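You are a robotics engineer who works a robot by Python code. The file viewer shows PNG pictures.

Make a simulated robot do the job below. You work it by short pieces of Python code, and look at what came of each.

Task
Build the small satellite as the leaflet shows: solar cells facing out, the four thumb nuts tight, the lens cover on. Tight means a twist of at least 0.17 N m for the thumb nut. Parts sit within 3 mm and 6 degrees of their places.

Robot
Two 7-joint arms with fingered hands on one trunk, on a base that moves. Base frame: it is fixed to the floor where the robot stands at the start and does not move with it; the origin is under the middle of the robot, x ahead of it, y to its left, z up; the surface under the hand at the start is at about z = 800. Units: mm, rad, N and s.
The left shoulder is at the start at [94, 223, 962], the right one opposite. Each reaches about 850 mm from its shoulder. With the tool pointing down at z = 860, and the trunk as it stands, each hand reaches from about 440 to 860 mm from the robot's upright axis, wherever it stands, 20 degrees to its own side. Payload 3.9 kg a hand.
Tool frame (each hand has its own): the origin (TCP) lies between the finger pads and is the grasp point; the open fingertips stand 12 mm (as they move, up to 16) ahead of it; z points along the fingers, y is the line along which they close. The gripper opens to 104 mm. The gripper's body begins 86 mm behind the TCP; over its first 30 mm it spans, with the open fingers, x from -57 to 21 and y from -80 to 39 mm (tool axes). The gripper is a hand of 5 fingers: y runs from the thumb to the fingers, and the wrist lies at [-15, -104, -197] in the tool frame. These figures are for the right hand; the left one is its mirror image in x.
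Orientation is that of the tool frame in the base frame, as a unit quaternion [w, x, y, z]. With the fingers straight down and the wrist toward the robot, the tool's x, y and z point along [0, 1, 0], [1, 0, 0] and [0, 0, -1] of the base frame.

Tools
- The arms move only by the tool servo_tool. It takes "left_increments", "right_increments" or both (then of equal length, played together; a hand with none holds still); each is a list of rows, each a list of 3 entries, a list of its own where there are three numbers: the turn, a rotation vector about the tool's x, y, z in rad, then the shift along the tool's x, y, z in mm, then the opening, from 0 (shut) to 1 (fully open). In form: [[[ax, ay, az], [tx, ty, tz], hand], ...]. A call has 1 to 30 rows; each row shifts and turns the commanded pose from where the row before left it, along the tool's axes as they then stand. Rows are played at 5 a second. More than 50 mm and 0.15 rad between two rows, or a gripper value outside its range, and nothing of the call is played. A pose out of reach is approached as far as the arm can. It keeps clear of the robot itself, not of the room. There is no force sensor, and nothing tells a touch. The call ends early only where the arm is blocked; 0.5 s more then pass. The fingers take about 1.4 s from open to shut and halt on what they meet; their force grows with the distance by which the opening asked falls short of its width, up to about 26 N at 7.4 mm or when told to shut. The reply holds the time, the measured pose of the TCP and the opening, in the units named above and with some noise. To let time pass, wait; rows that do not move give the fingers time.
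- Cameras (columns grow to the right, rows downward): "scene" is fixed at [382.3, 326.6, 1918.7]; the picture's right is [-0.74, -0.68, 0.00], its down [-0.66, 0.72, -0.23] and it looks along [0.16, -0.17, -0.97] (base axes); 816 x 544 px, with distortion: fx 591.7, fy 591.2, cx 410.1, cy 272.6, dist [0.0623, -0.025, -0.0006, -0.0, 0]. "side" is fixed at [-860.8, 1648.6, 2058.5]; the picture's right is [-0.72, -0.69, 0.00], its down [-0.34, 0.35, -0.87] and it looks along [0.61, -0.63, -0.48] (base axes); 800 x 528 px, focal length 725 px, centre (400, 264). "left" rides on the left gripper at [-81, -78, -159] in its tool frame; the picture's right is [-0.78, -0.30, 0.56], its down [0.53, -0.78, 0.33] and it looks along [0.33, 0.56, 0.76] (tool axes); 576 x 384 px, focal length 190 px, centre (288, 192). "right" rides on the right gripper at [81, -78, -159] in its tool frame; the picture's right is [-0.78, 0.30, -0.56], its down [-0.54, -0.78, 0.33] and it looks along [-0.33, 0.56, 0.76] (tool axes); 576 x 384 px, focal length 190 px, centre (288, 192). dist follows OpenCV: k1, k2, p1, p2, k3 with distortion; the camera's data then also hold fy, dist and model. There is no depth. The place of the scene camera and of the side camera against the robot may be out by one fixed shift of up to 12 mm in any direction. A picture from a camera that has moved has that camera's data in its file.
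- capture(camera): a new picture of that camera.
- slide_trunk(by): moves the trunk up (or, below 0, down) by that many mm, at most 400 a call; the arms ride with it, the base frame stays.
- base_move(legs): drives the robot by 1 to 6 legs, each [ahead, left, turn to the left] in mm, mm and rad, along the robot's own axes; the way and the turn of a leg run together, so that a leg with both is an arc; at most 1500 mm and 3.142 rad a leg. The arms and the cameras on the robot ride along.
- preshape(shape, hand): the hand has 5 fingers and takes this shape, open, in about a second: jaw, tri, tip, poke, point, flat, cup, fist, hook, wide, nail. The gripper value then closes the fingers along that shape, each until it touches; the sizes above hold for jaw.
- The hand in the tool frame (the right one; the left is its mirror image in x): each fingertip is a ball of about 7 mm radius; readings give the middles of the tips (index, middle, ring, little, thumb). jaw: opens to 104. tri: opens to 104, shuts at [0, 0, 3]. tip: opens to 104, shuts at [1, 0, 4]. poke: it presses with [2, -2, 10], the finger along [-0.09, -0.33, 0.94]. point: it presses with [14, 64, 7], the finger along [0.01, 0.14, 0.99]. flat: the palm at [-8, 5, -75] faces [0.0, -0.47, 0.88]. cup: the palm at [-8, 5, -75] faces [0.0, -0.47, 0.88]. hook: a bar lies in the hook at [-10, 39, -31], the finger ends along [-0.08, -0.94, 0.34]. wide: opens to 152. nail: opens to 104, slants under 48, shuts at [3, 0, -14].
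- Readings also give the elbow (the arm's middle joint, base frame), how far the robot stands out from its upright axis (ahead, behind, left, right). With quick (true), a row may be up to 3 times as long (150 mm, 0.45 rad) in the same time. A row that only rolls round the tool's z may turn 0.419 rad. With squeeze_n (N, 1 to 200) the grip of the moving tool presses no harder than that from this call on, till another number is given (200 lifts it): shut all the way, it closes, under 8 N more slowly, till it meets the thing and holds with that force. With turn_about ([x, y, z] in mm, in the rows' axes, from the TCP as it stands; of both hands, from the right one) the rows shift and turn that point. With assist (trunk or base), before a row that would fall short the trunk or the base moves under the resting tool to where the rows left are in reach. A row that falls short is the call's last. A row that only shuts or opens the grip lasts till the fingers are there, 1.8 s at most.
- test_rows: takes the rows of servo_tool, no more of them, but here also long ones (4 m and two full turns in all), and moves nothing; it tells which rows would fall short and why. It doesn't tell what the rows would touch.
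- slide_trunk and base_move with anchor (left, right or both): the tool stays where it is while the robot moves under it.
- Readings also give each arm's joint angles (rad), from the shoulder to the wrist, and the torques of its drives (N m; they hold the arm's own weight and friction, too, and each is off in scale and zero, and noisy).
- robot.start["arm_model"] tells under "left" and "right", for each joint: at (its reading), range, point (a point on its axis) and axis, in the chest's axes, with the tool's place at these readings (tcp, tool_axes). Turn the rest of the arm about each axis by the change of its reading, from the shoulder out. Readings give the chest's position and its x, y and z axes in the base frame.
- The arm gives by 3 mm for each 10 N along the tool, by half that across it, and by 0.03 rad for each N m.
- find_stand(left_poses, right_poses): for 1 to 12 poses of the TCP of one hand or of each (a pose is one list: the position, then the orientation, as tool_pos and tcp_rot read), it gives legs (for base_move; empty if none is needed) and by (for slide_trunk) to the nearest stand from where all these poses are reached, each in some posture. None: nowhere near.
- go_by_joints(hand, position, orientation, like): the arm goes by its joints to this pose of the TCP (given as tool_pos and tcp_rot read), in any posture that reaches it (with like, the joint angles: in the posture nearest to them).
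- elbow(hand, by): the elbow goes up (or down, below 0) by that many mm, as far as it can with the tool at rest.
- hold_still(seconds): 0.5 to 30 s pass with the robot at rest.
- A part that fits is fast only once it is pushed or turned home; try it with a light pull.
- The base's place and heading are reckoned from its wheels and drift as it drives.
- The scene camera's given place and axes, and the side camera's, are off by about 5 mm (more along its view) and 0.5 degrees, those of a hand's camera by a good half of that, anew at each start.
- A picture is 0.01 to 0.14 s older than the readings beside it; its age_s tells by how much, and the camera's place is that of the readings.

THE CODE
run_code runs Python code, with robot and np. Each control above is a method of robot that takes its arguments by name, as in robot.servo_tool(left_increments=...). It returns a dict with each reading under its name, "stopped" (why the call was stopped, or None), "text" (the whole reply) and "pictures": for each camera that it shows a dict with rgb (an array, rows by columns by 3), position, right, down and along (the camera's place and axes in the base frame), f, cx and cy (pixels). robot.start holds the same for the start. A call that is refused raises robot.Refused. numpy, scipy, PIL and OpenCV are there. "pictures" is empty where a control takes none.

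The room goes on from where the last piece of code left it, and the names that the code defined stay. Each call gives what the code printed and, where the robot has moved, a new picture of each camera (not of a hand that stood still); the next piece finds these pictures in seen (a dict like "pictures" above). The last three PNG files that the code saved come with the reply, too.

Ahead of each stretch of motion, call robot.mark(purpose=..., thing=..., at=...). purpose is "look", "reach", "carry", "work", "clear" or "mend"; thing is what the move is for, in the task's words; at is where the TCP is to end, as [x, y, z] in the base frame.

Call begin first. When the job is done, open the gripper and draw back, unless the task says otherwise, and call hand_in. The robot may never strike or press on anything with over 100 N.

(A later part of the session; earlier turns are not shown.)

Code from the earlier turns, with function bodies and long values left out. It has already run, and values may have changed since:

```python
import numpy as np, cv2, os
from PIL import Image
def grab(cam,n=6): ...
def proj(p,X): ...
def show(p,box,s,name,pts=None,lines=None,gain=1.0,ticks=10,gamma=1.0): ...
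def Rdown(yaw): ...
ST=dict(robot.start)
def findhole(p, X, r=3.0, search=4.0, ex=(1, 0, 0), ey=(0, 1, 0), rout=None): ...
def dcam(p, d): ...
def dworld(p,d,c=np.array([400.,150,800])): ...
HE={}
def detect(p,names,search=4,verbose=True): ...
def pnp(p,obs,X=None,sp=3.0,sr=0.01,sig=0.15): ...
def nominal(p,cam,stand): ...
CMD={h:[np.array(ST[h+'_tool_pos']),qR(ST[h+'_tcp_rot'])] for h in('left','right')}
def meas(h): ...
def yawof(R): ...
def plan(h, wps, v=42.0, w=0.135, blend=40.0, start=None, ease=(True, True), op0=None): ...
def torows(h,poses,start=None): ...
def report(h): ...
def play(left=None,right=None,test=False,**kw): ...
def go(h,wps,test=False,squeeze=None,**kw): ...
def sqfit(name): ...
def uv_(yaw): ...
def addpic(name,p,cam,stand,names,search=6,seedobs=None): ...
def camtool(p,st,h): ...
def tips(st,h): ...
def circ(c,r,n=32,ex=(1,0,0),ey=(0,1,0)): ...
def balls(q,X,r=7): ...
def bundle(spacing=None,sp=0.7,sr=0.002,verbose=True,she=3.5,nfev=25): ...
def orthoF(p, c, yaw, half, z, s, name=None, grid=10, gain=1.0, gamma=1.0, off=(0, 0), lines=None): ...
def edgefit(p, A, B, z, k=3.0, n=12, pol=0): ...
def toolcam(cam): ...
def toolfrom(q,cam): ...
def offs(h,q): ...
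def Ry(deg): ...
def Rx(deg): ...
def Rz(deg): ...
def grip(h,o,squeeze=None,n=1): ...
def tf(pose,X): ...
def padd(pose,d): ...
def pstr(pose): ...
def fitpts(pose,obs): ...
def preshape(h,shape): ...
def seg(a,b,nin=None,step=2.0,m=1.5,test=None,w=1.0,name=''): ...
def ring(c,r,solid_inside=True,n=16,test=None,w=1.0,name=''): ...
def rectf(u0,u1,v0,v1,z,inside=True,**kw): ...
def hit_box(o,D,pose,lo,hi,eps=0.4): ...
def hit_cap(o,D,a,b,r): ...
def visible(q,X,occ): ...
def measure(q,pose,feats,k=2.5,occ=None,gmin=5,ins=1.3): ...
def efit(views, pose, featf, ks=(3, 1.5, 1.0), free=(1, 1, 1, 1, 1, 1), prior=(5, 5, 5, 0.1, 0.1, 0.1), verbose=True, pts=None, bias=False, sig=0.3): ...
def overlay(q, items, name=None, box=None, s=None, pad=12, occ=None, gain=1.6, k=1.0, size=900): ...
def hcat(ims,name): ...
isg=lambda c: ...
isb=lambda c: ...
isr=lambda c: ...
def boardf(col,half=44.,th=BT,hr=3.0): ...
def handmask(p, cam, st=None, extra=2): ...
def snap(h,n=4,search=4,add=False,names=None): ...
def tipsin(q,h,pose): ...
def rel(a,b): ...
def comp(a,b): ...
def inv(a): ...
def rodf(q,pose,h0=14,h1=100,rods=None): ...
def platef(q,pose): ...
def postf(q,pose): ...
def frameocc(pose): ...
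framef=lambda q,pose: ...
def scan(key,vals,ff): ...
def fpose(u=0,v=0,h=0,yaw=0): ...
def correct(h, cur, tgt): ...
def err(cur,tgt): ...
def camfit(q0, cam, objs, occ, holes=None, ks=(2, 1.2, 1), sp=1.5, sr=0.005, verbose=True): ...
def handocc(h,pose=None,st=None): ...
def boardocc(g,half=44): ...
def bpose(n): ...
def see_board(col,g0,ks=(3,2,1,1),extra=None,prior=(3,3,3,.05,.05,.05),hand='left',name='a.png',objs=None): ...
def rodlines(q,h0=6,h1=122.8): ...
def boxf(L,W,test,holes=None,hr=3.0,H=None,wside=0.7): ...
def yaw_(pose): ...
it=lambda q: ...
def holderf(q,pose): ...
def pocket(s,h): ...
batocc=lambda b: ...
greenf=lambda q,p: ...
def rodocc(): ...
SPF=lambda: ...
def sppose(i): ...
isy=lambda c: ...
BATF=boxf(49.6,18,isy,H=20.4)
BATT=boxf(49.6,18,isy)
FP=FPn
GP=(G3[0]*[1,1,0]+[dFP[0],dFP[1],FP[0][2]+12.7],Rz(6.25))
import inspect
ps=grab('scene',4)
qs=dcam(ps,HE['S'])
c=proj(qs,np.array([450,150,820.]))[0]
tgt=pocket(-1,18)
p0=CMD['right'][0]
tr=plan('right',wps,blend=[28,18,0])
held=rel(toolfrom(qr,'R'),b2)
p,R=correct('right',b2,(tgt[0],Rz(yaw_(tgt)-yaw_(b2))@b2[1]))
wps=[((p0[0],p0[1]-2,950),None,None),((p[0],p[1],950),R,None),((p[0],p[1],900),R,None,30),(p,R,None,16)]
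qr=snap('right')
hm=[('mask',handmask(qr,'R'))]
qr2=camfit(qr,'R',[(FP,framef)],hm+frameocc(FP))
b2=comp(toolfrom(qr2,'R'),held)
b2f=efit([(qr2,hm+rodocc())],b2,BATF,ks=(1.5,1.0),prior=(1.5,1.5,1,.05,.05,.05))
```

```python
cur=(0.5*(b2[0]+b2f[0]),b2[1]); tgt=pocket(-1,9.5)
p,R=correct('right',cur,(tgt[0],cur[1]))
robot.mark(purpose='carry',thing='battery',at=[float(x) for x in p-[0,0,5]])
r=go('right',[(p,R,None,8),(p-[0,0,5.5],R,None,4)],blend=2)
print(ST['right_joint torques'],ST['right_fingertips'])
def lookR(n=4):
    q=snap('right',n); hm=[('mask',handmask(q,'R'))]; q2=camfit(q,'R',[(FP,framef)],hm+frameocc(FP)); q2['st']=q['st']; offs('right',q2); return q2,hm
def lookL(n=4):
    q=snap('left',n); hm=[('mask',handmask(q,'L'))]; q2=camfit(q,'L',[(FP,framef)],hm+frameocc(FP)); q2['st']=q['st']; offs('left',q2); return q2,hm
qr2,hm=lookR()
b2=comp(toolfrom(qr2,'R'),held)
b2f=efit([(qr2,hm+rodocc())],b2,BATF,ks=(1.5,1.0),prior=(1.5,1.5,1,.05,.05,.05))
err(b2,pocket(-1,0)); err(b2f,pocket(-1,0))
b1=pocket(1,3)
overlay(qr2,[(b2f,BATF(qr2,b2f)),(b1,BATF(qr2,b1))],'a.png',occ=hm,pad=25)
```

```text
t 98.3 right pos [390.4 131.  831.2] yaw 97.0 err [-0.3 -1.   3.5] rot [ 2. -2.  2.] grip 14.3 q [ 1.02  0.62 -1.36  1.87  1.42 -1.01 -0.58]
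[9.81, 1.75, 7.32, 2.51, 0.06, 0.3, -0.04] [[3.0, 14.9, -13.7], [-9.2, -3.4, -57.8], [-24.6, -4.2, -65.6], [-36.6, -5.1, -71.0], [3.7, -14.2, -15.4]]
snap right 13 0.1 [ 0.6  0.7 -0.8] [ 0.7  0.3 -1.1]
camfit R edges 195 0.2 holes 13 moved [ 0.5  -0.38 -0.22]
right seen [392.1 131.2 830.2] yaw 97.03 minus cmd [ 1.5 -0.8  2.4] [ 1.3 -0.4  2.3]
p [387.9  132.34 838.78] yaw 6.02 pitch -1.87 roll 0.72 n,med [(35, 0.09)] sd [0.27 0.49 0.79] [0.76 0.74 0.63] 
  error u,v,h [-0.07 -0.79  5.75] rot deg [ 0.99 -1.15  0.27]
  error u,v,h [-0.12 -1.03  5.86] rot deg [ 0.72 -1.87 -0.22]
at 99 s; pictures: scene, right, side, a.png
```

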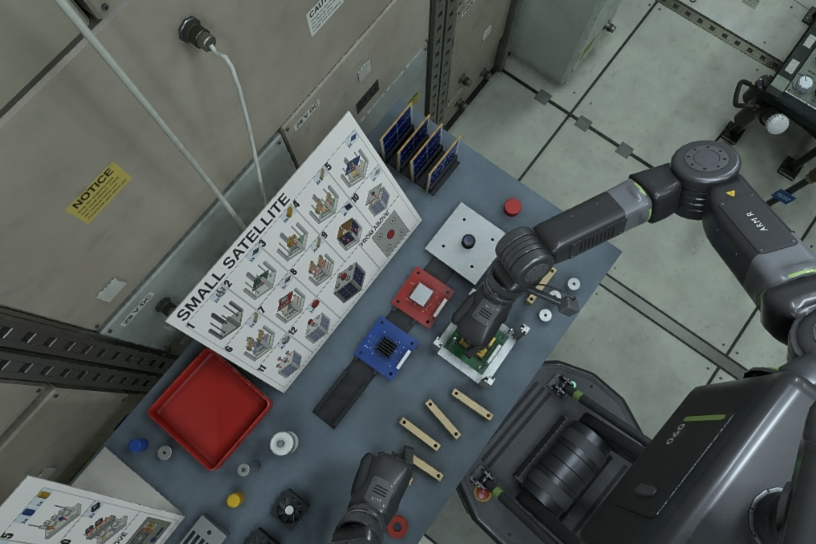

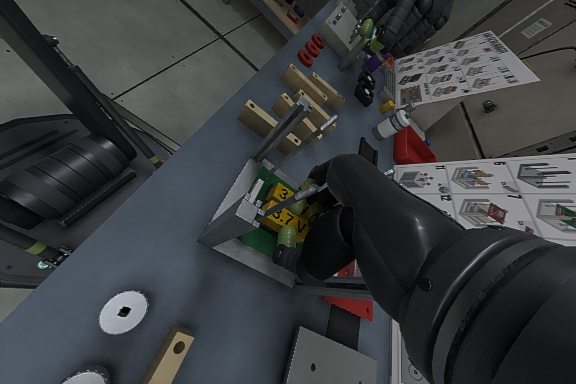

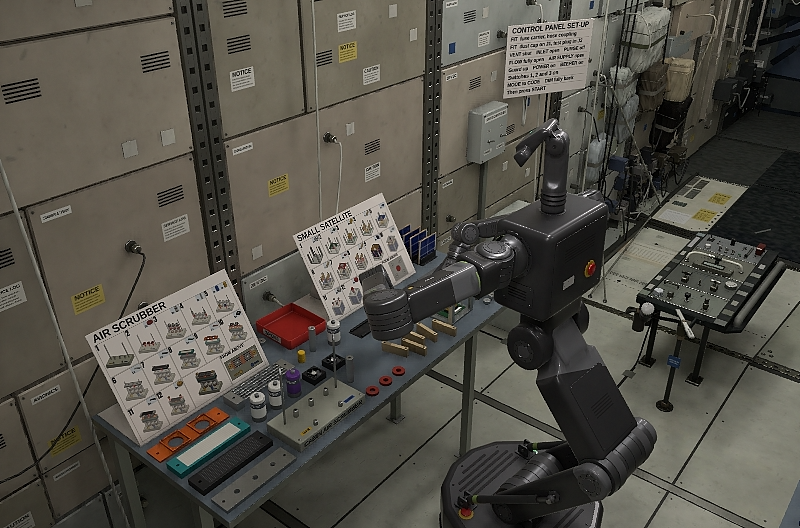

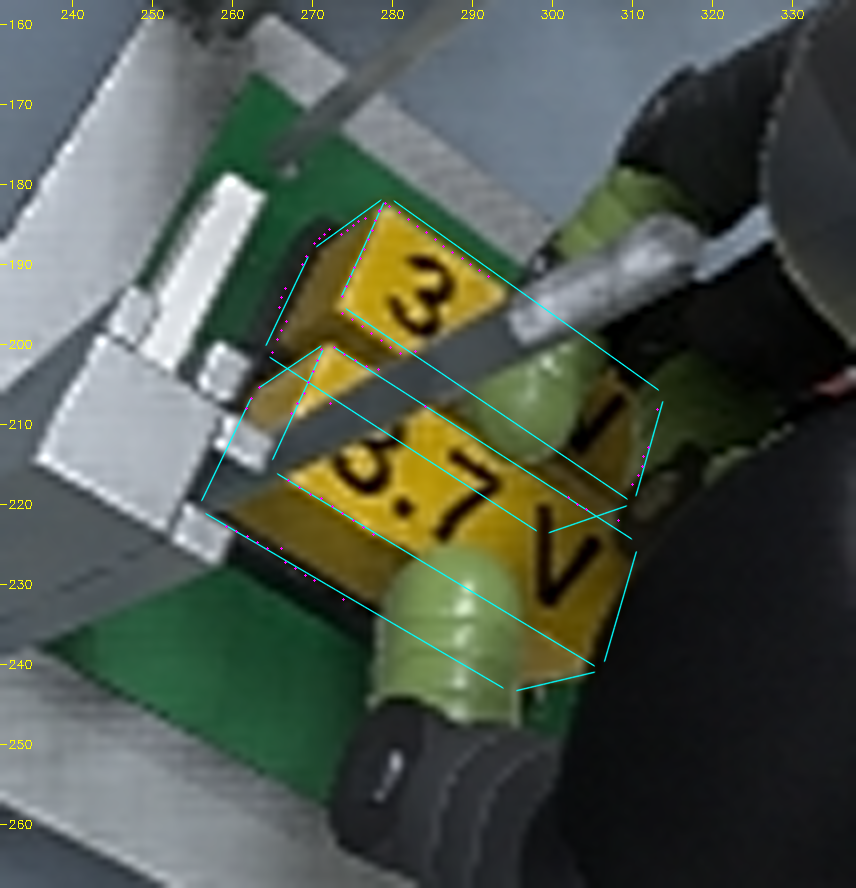

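```python
p,R=CMD['right']
robot.mark(purpose='clear',thing='battery',at=[float(x) for x in p+[0,0,10]])
r=go('right',[(p+[0,0,2.0],R,None,4)])
r=grip('right',0.22)
u_,v_=FP[1][:,0],FP[1][:,1]
qr2,hm=lookR()
b2=efit([(qr2,hm+rodocc())],pocket(-1,3),BATF,ks=(2.5,1.5,1.0),prior=(1.5,1.,2,.05,.05,.05))
err(b2,pocket(-1,0))
b1=efit([(qr2,hm+rodocc()+batocc(b2))],pocket(1,3),BATF,ks=(2.5,1.5,1.0),prior=(1.5,1.,2,.05,.05,.05))
err(b1,pocket(1,0))
print(tipsin(qr2,'right',FP))
overlay(qr2,[(b2,BATF(qr2,b2)),(b1,BATF(qr2,b1))],'a.png',occ=hm,pad=25)
```

```text
t 98.9 right pos [390.4 131.2 831. ] yaw 97.0 err [-0.3 -0.8  1.3] rot [-2. -2.  2.] grip 14.2 q [ 1.02  0.62 -1.36  1.87  1.41 -1.01 -0.58]
t 100.2 right pos [390.2 131.3 831.1] yaw 97.0 err [-0.5 -0.7  1.4] rot [-0. -0.  2.] grip 22.9 q [ 1.02  0.62 -1.36  1.87  1.42 -1.01 -0.58]
[[1.6, 19.5, -13.2], [-8.6, -3.9, -48.2], [-25.3, -6.8, -56.5], [-36.9, -7.2, -63.1], [1.9, -19.3, -14.7]]
snap right 13 0.13 [ 0.5  1.5 -0.1] [ 0.3 -1.4  1.5]
camfit R edges 194 0.15 holes 13 moved [ 0.36 -0.31 -0.19]
right seen [391.8 131.5 830.2] yaw 97.06 minus cmd [ 1.2 -0.5  0.4] [-0.   2.   2.7]
p [388.59 133.14 834.37] yaw 4.56 pitch -1.09 roll 0.94 n,med [(56, 0.17)] sd [0.32 0.63 1.05] [0.8 0.9 0.7] 
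  error u,v,h [ 0.64 -0.31  1.46] rot deg [ 0.92 -1.1  -1.68]
p [385.32 156.95 834.36] yaw 6.08 pitch -0.41 roll -1.03 n,med [(52, 0.07)] sd [0.3  0.79 1.08] [1.19 0.65 0.81] 
  error u,v,h [-0.01 -0.29  1.44] rot deg [-1.03 -0.41 -0.17]
[[  2.    5.6  43.6]
 [ 12.7 -17.7  78.5]
 [ 29.5 -20.2  86.8]
 [ 41.1 -20.4  93.4]
 [  2.4 -33.2  45. ]]
at 100 s; pictures: scene, right, side, a.png
```

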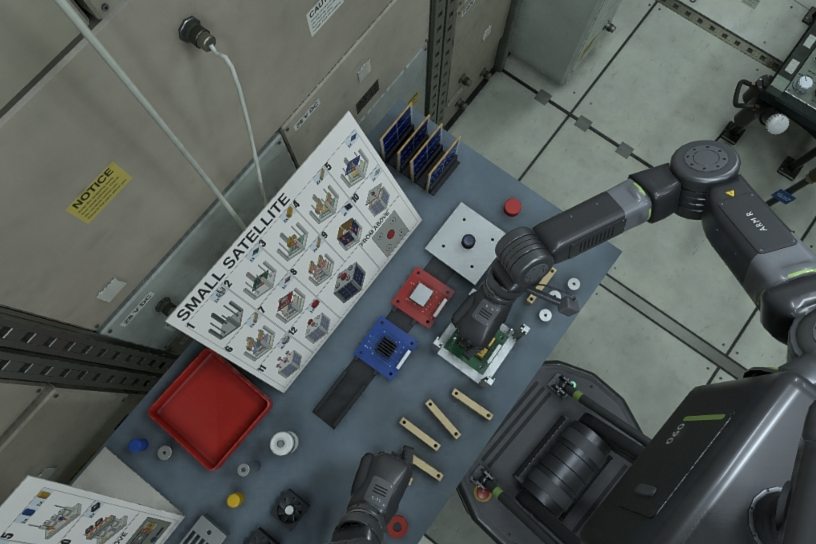

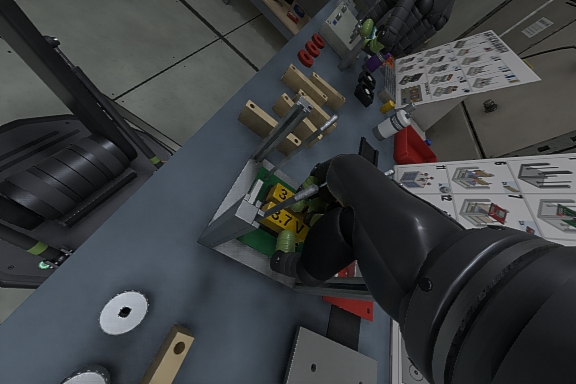

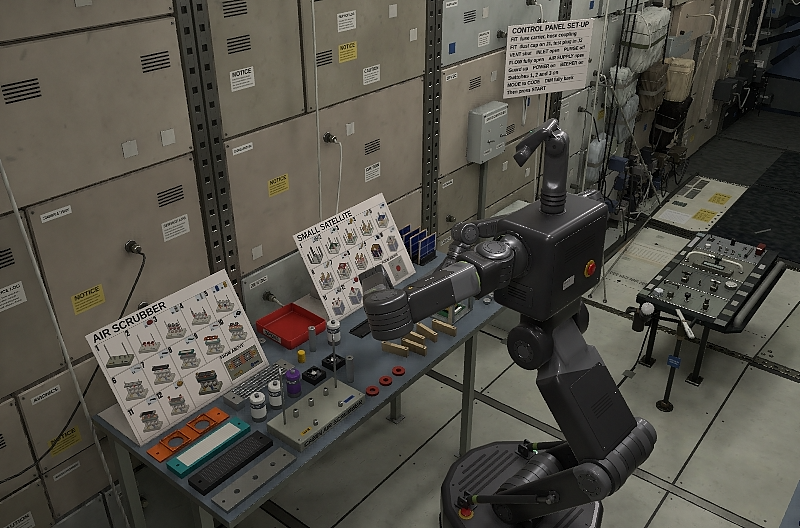

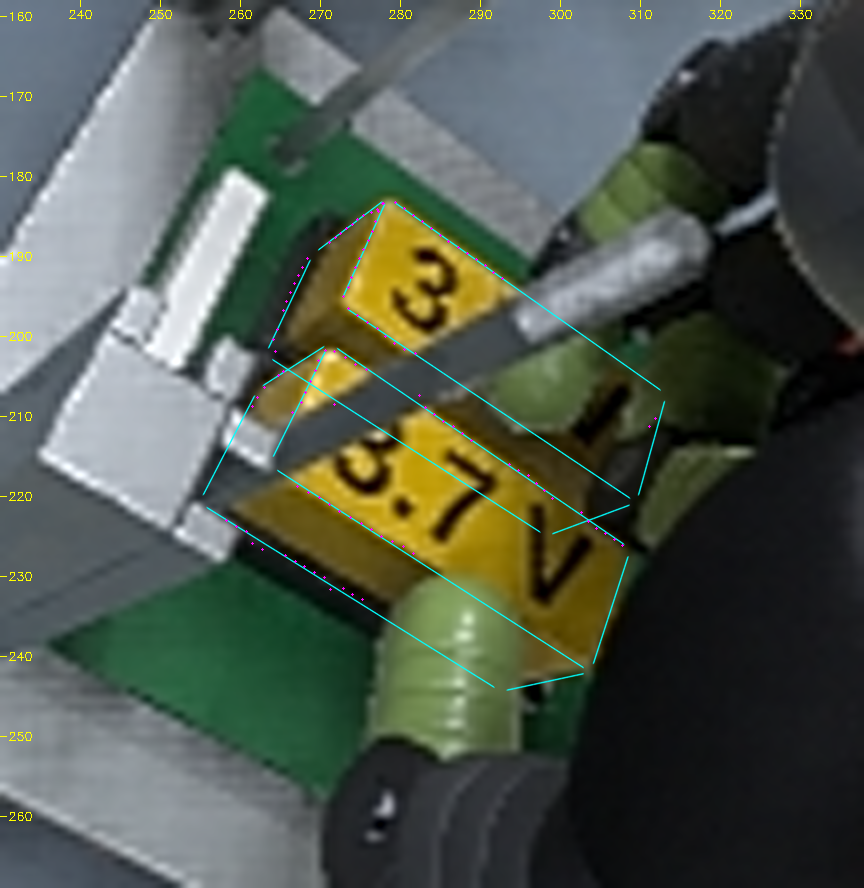

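```python
def fp(u,v,h): return tf(FP,(u,v,h)).reshape(3)
offR=np.array([1.2,-0.3,0.5])
R=Rdown(96.3)
robot.mark(purpose='work',thing='left battery',at=[float(x) for x in fp(1.5,-7,29)])
r=go('right',[(fp(3,-11,37)-offR,R,0.27,6),(fp(1.5,-7,37)-offR,R,0.33,6),(fp(1.5,-7,23.5)-offR,R,0.33,4)],blend=2)
print(ST['right_joint torques'],ST['right_fingertips'])
qr2,hm=lookR()
print(rel(FP,toolfrom(qr2,'R'))[0]); print(tipsin(qr2,'right',FP))
b2=efit([(qr2,hm+rodocc())],b2,BATF,ks=(2.5,1.5,1.0),prior=(.7,.5,2,.03,.03,.03))
err(b2,pocket(-1,0))
b1=efit([(qr2,hm+rodocc()+batocc(b2))],b1,BATF,ks=(2.5,1.5,1.0),prior=(.7,.5,2,.03,.03,.03))
err(b1,pocket(1,0))
overlay(qr2,[(b2,BATF(qr2,b2)),(b1,BATF(qr2,b1))],'a.png',occ=hm,pad=25)
```

```text
t 102.2 right pos [388.5 140.9 828.5] yaw 96.5 err [1.  2.5 5.7] rot [ 8. -2.  4.] grip 34.1 q [ 1.01  0.6  -1.37  1.87  1.39 -1.   -0.56]
[8.04, 3.61, 4.27, 1.72, -0.48, -0.22, -0.13] [[2.1, 21.7, -15.0], [-9.1, -4.1, -46.9], [-24.8, -7.3, -55.4], [-36.0, -8.5, -62.1], [1.1, -25.1, -15.7]]
snap right 10 0.15 [ 0.2  1.5 -0.1] [ 0.7 -0.2 -0.6]
camfit R edges 214 0.17 holes 11 moved [ 0.32 -0.32 -0.22]
right seen [389.1 140.7 827.7] yaw 96.48 minus cmd [1.7 2.3 4.9] [8.1 1.2 3.2]
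[ 2.21921    -4.50850148 27.93137501]
[[ -0.1  17.   43.1]
 [ 11.4  -8.9  74.8]
 [ 27.1 -12.1  83.3]
 [ 38.3 -13.2  89.9]
 [  1.3 -29.7  43.4]]
p [388.95 133.29 834.11] yaw 5.63 pitch -1.75 roll 1.38 n,med [(49, 0.11)] sd [0.24 0.39 0.69] [0.82 0.74 0.53] 
  error u,v,h [ 1.02 -0.2   1.2 ] rot deg [ 1.37 -1.76 -0.6 ]
p [385.27 156.94 834.44] yaw 6.40 pitch -0.62 roll -0.92 n,med [(52, 0.07)] sd [0.21 0.44 0.68] [0.85 0.58 0.55] 
  error u,v,h [-0.07 -0.29  1.53] rot deg [-0.92 -0.62  0.15]
at 102 s; pictures: scene, right, side, a.png
```

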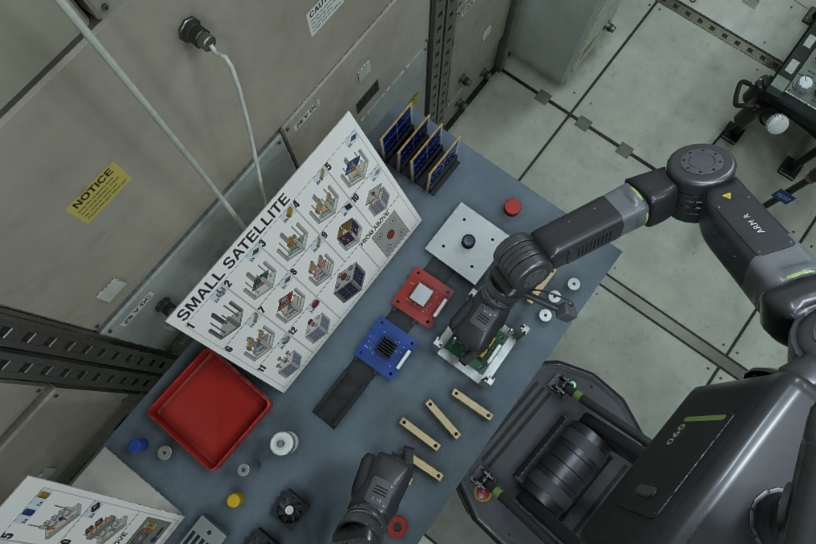

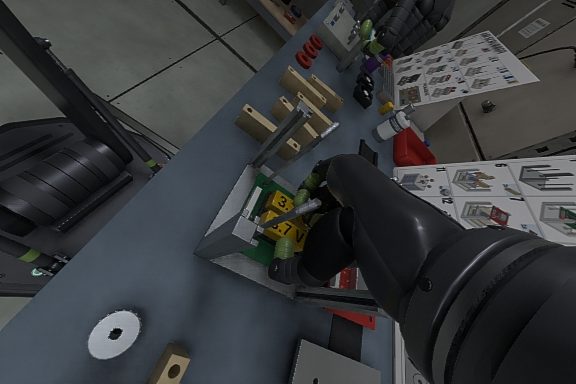

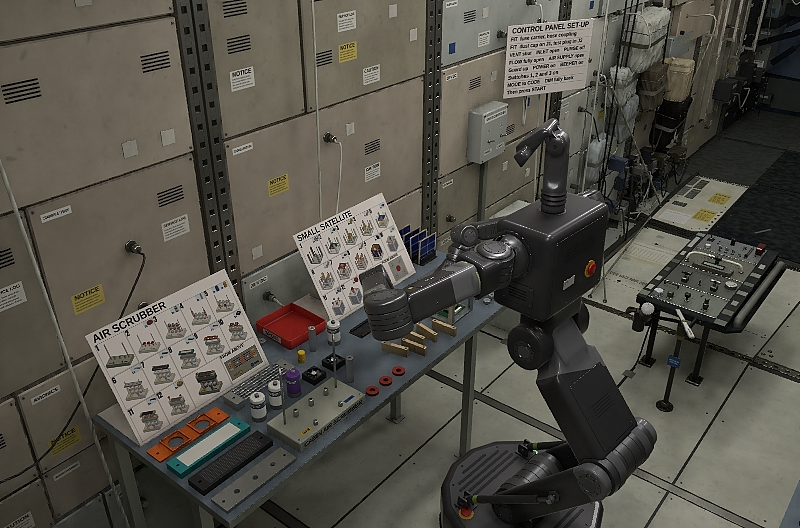

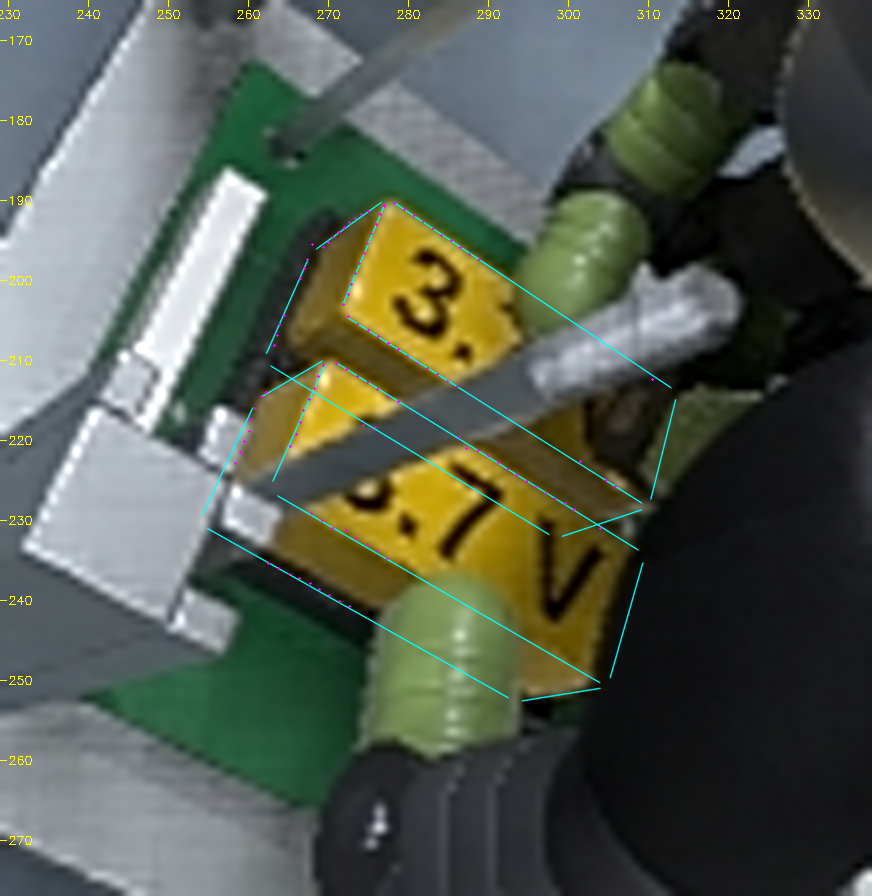

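```python
ql,hml=lookL(8)
ps=grab('scene',8); qs=dcam(ps,HE['S'])
c1=overlay(ql,[(b1,BATF(ql,b1)),(b2,BATT(ql,b2)),(GP,greenf(ql,GP))],'a.png',occ=hml,pad=14,k=0)
b1m=efit([(qr2,hm+rodocc()+batocc(b2)),(ql,hml+rodocc()+frameocc(FP))],b1,BATF,ks=(2,1.5,1.0),prior=(1,1,3,.03,.03,.03))
err(b1m,pocket(1,0))
bx=proj(ql,fp(0,12,25))[0]
show(ql,np.r_[bx-35,bx+35].astype(int),12,'b.png',gain=1.8)
```

```text
snap left 14 0.15 [ 0.  -1.9 -0.6] [ 2.1  1.1 -0.6]
camfit L edges 302 0.19 holes 14 moved [-0.54 -0.06  0.75]
left seen [338.4 416.3 901.6] yaw -71.57 minus cmd [ 0.6  1.7 -3.4] [-0.2 -0.2  0.9]
p [385.09 156.63 834.89] yaw 6.48 pitch -0.36 roll -1.77 n,med [(52, 0.08), (59, 0.14)] sd [0.1  0.15 0.17] [0.65 0.52 0.5 ] 
  error u,v,h [-0.28 -0.58  1.97] rot deg [-1.77 -0.36  0.23]
at 102 s; pictures: a.png, b.png
```

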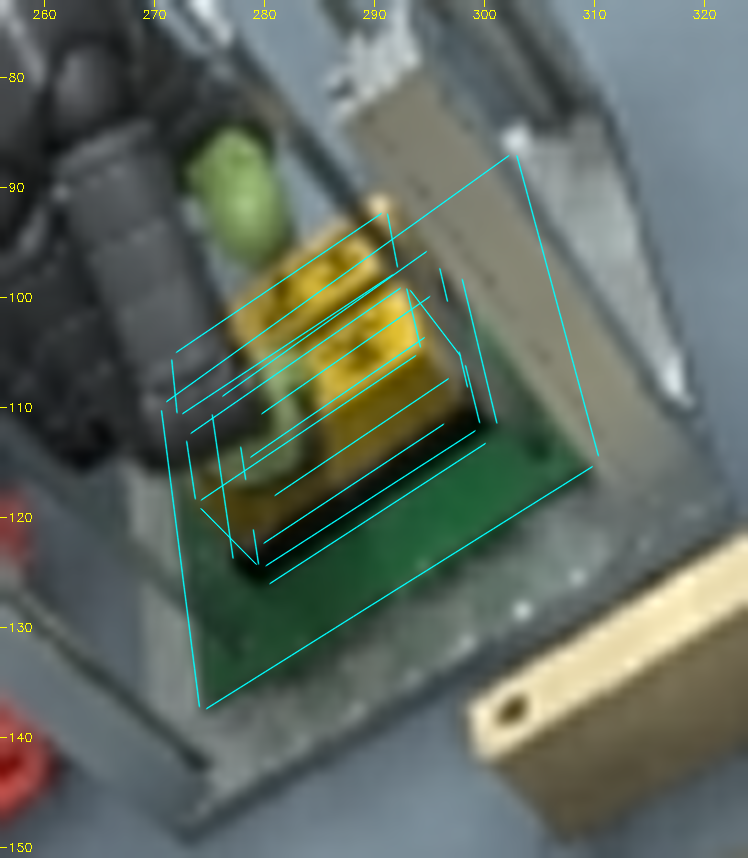

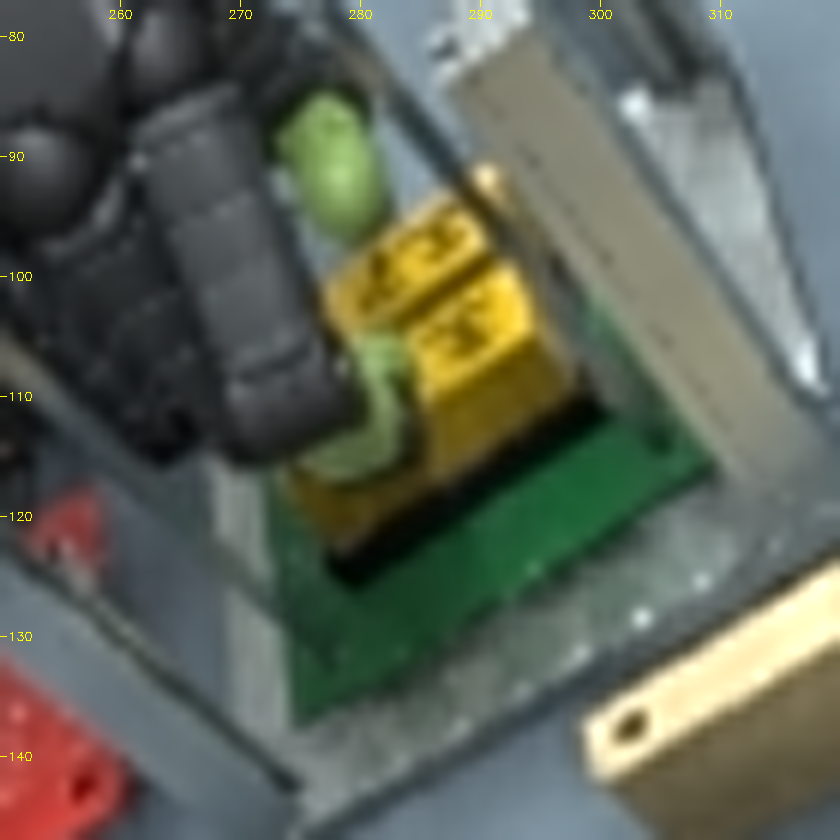

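```python
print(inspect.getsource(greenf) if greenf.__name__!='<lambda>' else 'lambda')
print(pstr(GP), rel(FP,GP)[0])
qlb=snap('left',10); 
occL=hml+frameocc(FP)+batocc(b1)+batocc(b2)
gf=lambda q,pose: boardf(isg,2.7)(q,pose)
try:
    ql3=camfit(qlb,'L',[(FP,framef),(GP,greenf)],occL); offs('left',ql3)
except Exception as e: print(e)
c=overlay(qlb,[(FP,framef(qlb,FP)),(GP,greenf(qlb,GP))],None,occ=occL,pad=10,k=1.2,size=800)
c2=overlay(ql,[(FP,framef(ql,FP)),(GP,greenf(ql,GP))],None,occ=occL,pad=10,k=1.2,size=800)
hcat([c,c2],'a.png')
offs('left',qlb)
```

```text
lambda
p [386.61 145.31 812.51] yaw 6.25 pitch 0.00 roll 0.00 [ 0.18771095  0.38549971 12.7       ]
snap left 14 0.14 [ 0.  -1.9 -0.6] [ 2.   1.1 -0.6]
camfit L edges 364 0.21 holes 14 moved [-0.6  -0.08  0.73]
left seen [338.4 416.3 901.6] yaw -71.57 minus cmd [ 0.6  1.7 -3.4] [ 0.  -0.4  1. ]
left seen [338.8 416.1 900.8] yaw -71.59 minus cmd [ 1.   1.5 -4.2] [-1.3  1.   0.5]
at 102 s; pictures: a.png
```

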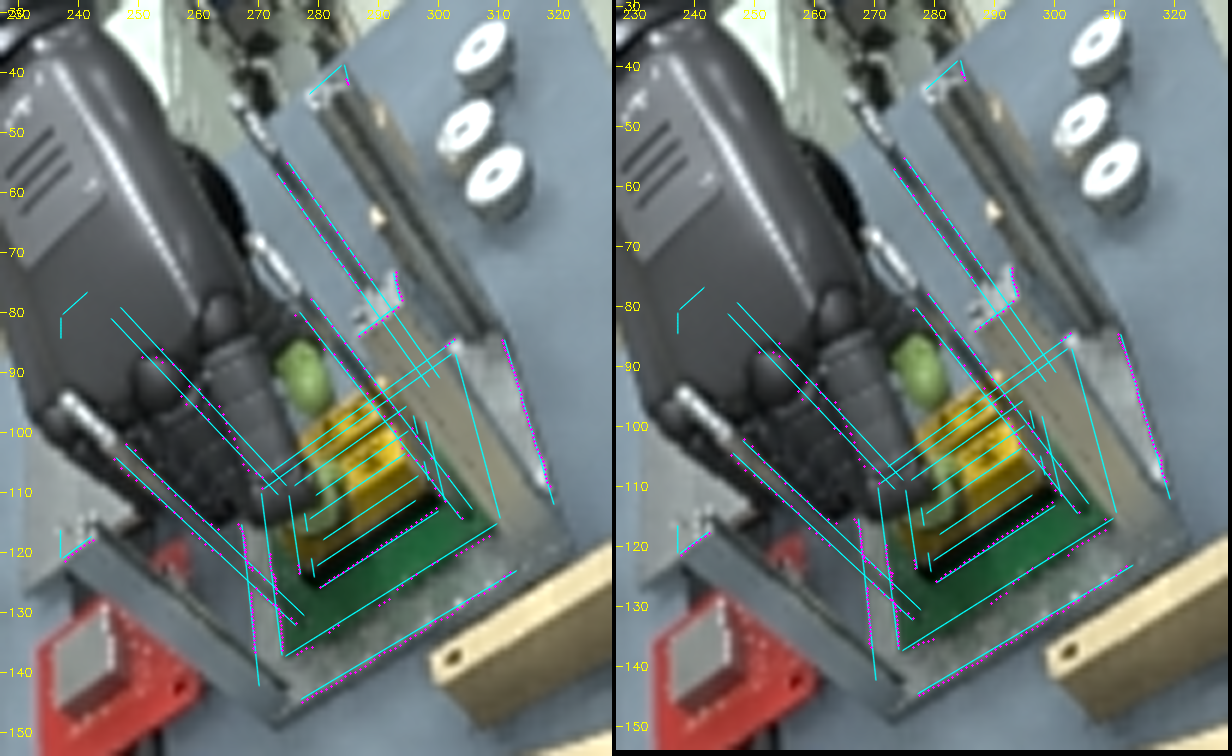

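```python
for h0 in (1,3.5):
    b2m=efit([(qr2,hm+rodocc()),(ql3,hml+rodocc()+frameocc(FP)+batocc(b1m))],pocket(-1,h0),BATF,ks=(2.5,1.5,1.0),prior=(1,1,3,.02,.02,.02)); err(b2m,pocket(-1,0))
    b1m=efit([(qr2,hm+rodocc()+batocc(b2m)),(ql3,hml+rodocc()+frameocc(FP))],pocket(1,h0),BATF,ks=(2.5,1.5,1.0),prior=(1,1,3,.02,.02,.02)); err(b1m,pocket(1,0))
c1=overlay(ql3,[(b1m,BATF(ql3,b1m)),(b2m,BATT(ql3,b2m))],None,occ=hml,pad=8,k=1,size=700)
c2=overlay(qr2,[(b1m,BATF(qr2,b1m)),(b2m,BATF(qr2,b2m))],None,occ=hm+rodocc(),pad=8,k=1,size=700)
hcat([c1,c2],'a.png')
print(ST['chest position'],ST['chest axes'],ST['left_tool_pos'])
```

```text
p [388.49 132.72 835.31] yaw 6.47 pitch -0.40 roll -0.52 n,med [(45, 0.1), (46, 0.4)] sd [0.14 0.13 0.2 ] [0.81 0.58 0.46] 
  error u,v,h [ 0.5  -0.71  2.4 ] rot deg [-0.52 -0.4   0.22]
p [385.11 156.65 834.85] yaw 6.54 pitch -0.32 roll -1.33 n,med [(52, 0.07), (59, 0.15)] sd [0.1  0.14 0.17] [0.6  0.49 0.48] 
  error u,v,h [-0.25 -0.56  1.93] rot deg [-1.32 -0.32  0.29]
p [388.48 132.7  835.38] yaw 6.45 pitch -0.44 roll -0.65 n,med [(45, 0.12), (46, 0.44)] sd [0.15 0.13 0.2 ] [0.8  0.6  0.46] 
  error u,v,h [ 0.49 -0.74  2.46] rot deg [-0.65 -0.44  0.2 ]
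p [385.11 156.65 834.86] yaw 6.54 pitch -0.34 roll -1.32 n,med [(52, 0.07), (59, 0.15)] sd [0.1  0.14 0.17] [0.6  0.49 0.47] 
  error u,v,h [-0.26 -0.57  1.94] rot deg [-1.32 -0.34  0.28]
[17.5, 149.4, 1187.6] [[0.9995, 0.0025, -0.0321], [-0.0026, 1.0, -0.0012], [0.0321, 0.0013, 0.9995]] [337.0, 415.5, 900.9]
at 102 s; pictures: a.png
```

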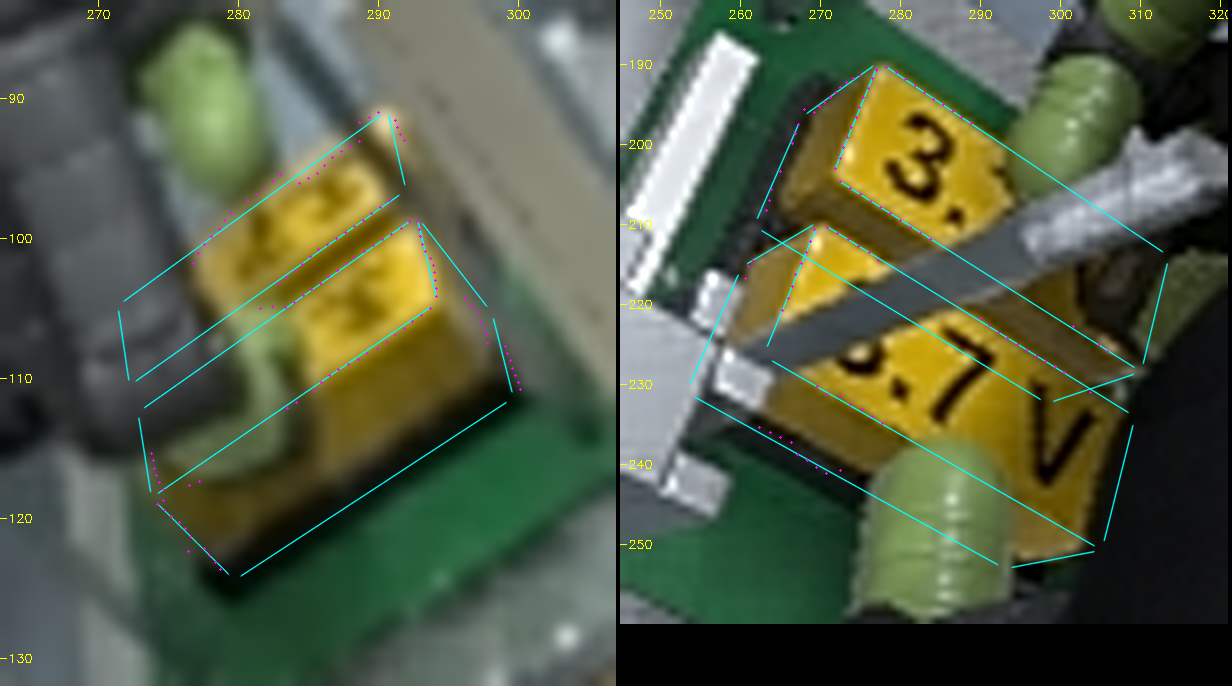

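```python
p,R=CMD['right']
r=go('right',[(p+[0,0,-4.5]-2.5*v_,R,None,3)])
print(ST['right_joint torques'],ST['right_fingertips'])
qr2,hm=lookR(6); print(rel(FP,toolfrom(qr2,'R'))[0]); print(tipsin(qr2,'right',FP))
def lookL2(n=8):
    q=snap('left',n); hml=[('mask',handmask(q,'L'))]; q2=camfit(q,'L',[(FP,framef),(GP,greenf)],hml+frameocc(FP)+batocc(b1m)+batocc(b2m)); q2['st']=q['st']; offs('left',q2); return q2,hml
ql3,hml=lookL2()
def fitb():
    global b1m,b2m
    b2m=efit([(qr2,hm+rodocc()),(ql3,hml+rodocc()+frameocc(FP)+batocc(b1m))],b2m,BATF,ks=(2.5,1.5,1.0),prior=(1,1,3,.02,.02,.02)); err(b2m,pocket(-1,0))
    b1m=efit([(qr2,hm+rodocc()+batocc(b2m)),(ql3,hml+rodocc()+frameocc(FP))],b1m,BATF,ks=(2.5,1.5,1.0),prior=(1,1,3,.02,.02,.02)); err(b1m,pocket(1,0))
    c1=overlay(ql3,[(b1m,BATF(ql3,b1m)),(b2m,BATT(ql3,b2m))],None,occ=hml,pad=8,k=1,size=700)
    c2=overlay(qr2,[(b1m,BATF(qr2,b1m)),(b2m,BATF(qr2,b2m))],None,occ=hm+rodocc(),pad=8,k=1,size=700)
    hcat([c1,c2],'a.png')
fitb()
```

```text
t 103.0 right pos [387.5 140.3 827.6] yaw 96.7 err [-0.2  4.4  9.3] rot [14. -1.  6.] grip 34.6 q [ 1.01  0.6  -1.36  1.87  1.4  -0.99 -0.57]
[5.81, 5.34, 1.2, -0.28, -1.06, -0.83, -0.2] [[2.2, 24.0, -15.1], [-9.1, -4.1, -46.9], [-24.8, -7.3, -55.4], [-36.0, -8.5, -62.1], [1.1, -25.1, -15.7]]
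snap right 11 0.11 [ 0.2  1.4 -0.3] [-1.5 -0.8 -0.1]
camfit R edges 211 0.17 holes 11 moved [ 0.53 -0.34 -0.33]
right seen [389.3 139.5 828.5] yaw 96.54 minus cmd [ 1.5  3.6 10.2] [14.7  0.5  4.1]
[ 2.21851588 -5.68581589 28.68056524]
[[ -0.2  18.1  44.1]
 [ 11.3 -10.4  75.5]
 [ 27.  -13.6  84. ]
 [ 38.2 -14.8  90.7]
 [  1.3 -31.   44. ]]
snap left 14 0.12 [ 0.1 -2.2 -0.8] [ 1.9  0.6 -0. ]
camfit L edges 365 0.22 holes 14 moved [-0.39 -0.05  0.53]
left seen [338.1 416.3 901.7] yaw -71.56 minus cmd [ 0.3  1.7 -3.3] [-0.3 -0.9  1. ]
p [388.13 132.52 835.73] yaw 6.39 pitch -0.36 roll -1.60 n,med [(44, 0.11), (39, 0.19)] sd [0.15 0.12 0.16] [0.77 0.55 0.44] 
  error u,v,h [ 0.13 -0.88  2.81] rot deg [-1.6  -0.36  0.14]
p [385.15 156.6  834.91] yaw 6.29 pitch -0.74 roll -2.02 n,med [(56, 0.09), (58, 0.15)] sd [0.11 0.14 0.16] [0.6  0.48 0.49] 
  error u,v,h [-0.22 -0.62  1.99] rot deg [-2.02 -0.74  0.02]
at 103 s; pictures: scene, side, a.png
```

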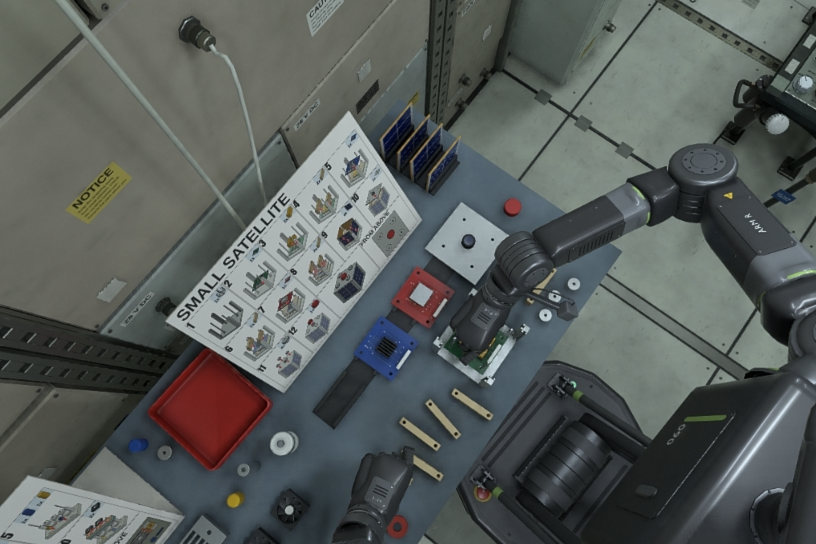

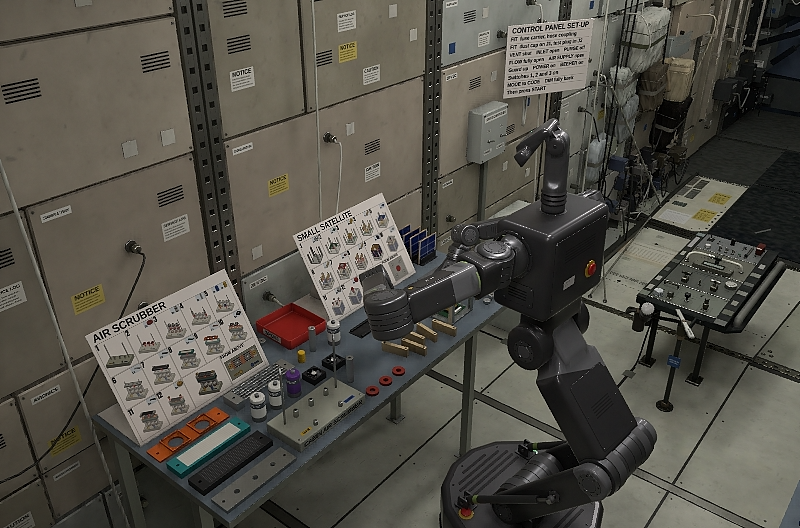

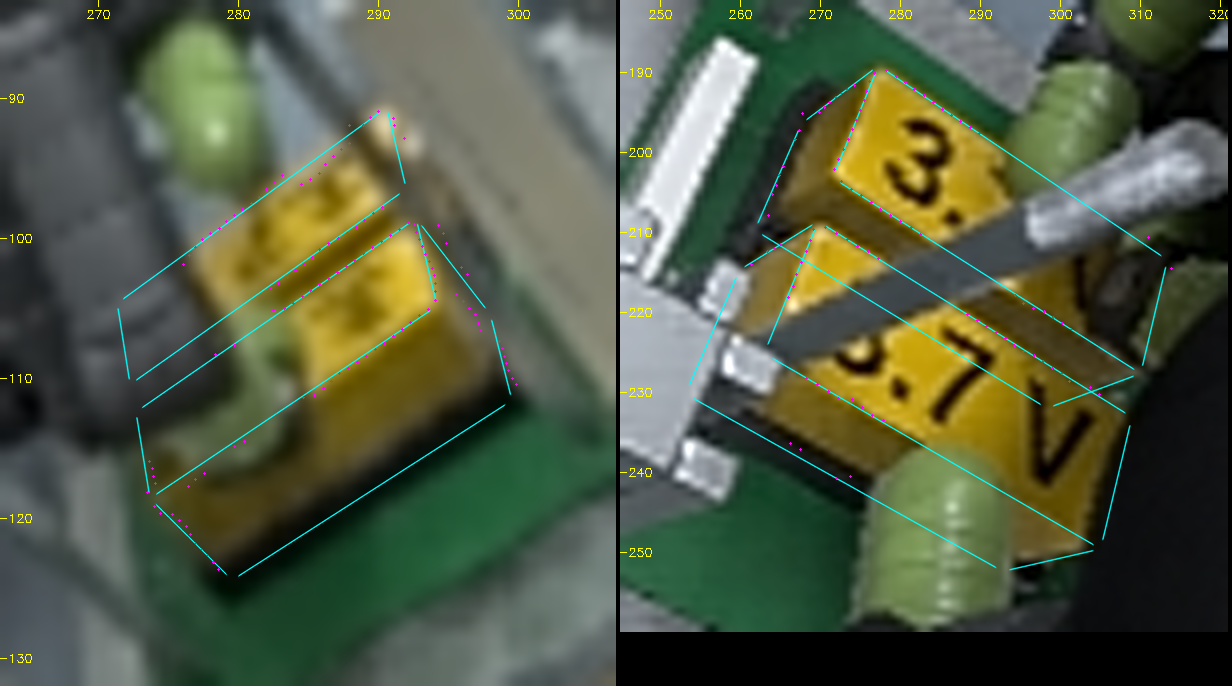

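```python
R=CMD['right'][1]
robot.mark(purpose='work',thing='right battery',at=[float(x) for x in fp(2.5,-12.5,30)])
r=go('right',[(fp(1.5,-8,37)-offR,R,0.33,8),(fp(2.5,-12.5,38)-offR,R,0.02,6),(fp(2.5,-12.5,24.5)-offR,R,0.02,4)],blend=1.5)
print(ST['right_joint torques'],ST['right_fingertips'])
qr2,hm=lookR(6); print(rel(FP,toolfrom(qr2,'R'))[0]); print(tipsin(qr2,'right',FP))
ql3,hml=lookL2(); fitb()
```

```text
t 105.5 right pos [390.1 133.6 827.3] yaw 96.5 err [1.  0.6 3.5] rot [-4. -2.  4.] grip 3.5 q [ 1.01  0.61 -1.36  1.87  1.4  -1.01 -0.57]
[8.77, 2.48, 5.04, 2.57, 0.18, -0.12, 0.04] [[4.8, 3.8, -17.3], [-8.0, -4.0, -49.0], [-25.2, -6.9, -57.0], [-36.9, -8.6, -63.4], [3.4, -8.4, -18.2]]
snap right 13 0.11 [1.5 1.8 0.1] [1.5 1.5 1.7]
camfit R edges 195 0.21 holes 13 moved [ 0.39 -0.4  -0.29]
right seen [391.  134.2 828.3] yaw 96.61 minus cmd [1.9 1.1 4.5] [0.4 1.1 5.4]
[  3.37463029 -11.13870539  28.5022874 ]
[[ -1.4  -7.4  45.8]
 [ 11.5 -15.1  77.5]
 [ 28.7 -17.8  85.5]
 [ 40.4 -19.4  91.9]
 [  0.1 -19.6  46.7]]
snap left 14 0.1 [ 0.4 -0.  -0.1] [ 0.8 -1.3 -2.4]
camfit L edges 367 0.24 holes 14 moved [-0.27 -0.01  0.52]
left seen [338.7 416.3 901.2] yaw -71.56 minus cmd [ 0.9  1.8 -3.8] [-0.8 -1.6  1. ]
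p [387.99 132.68 834.5 ] yaw 6.45 pitch -0.75 roll -0.47 n,med [(41, 0.09), (25, 0.52)] sd [0.15 0.23 0.26] [0.64 0.67 0.78] 
  error u,v,h [ 0.   -0.7   1.59] rot deg [-0.47 -0.75  0.2 ]
p [385.32 156.76 834.75] yaw 6.59 pitch -0.45 roll -2.22 n,med [(45, 0.09), (74, 0.1)] sd [0.1  0.14 0.12] [0.62 0.36 0.45] 
  error u,v,h [-0.03 -0.48  1.84] rot deg [-2.22 -0.46  0.33]
at 106 s; pictures: scene, right, side, a.png
```

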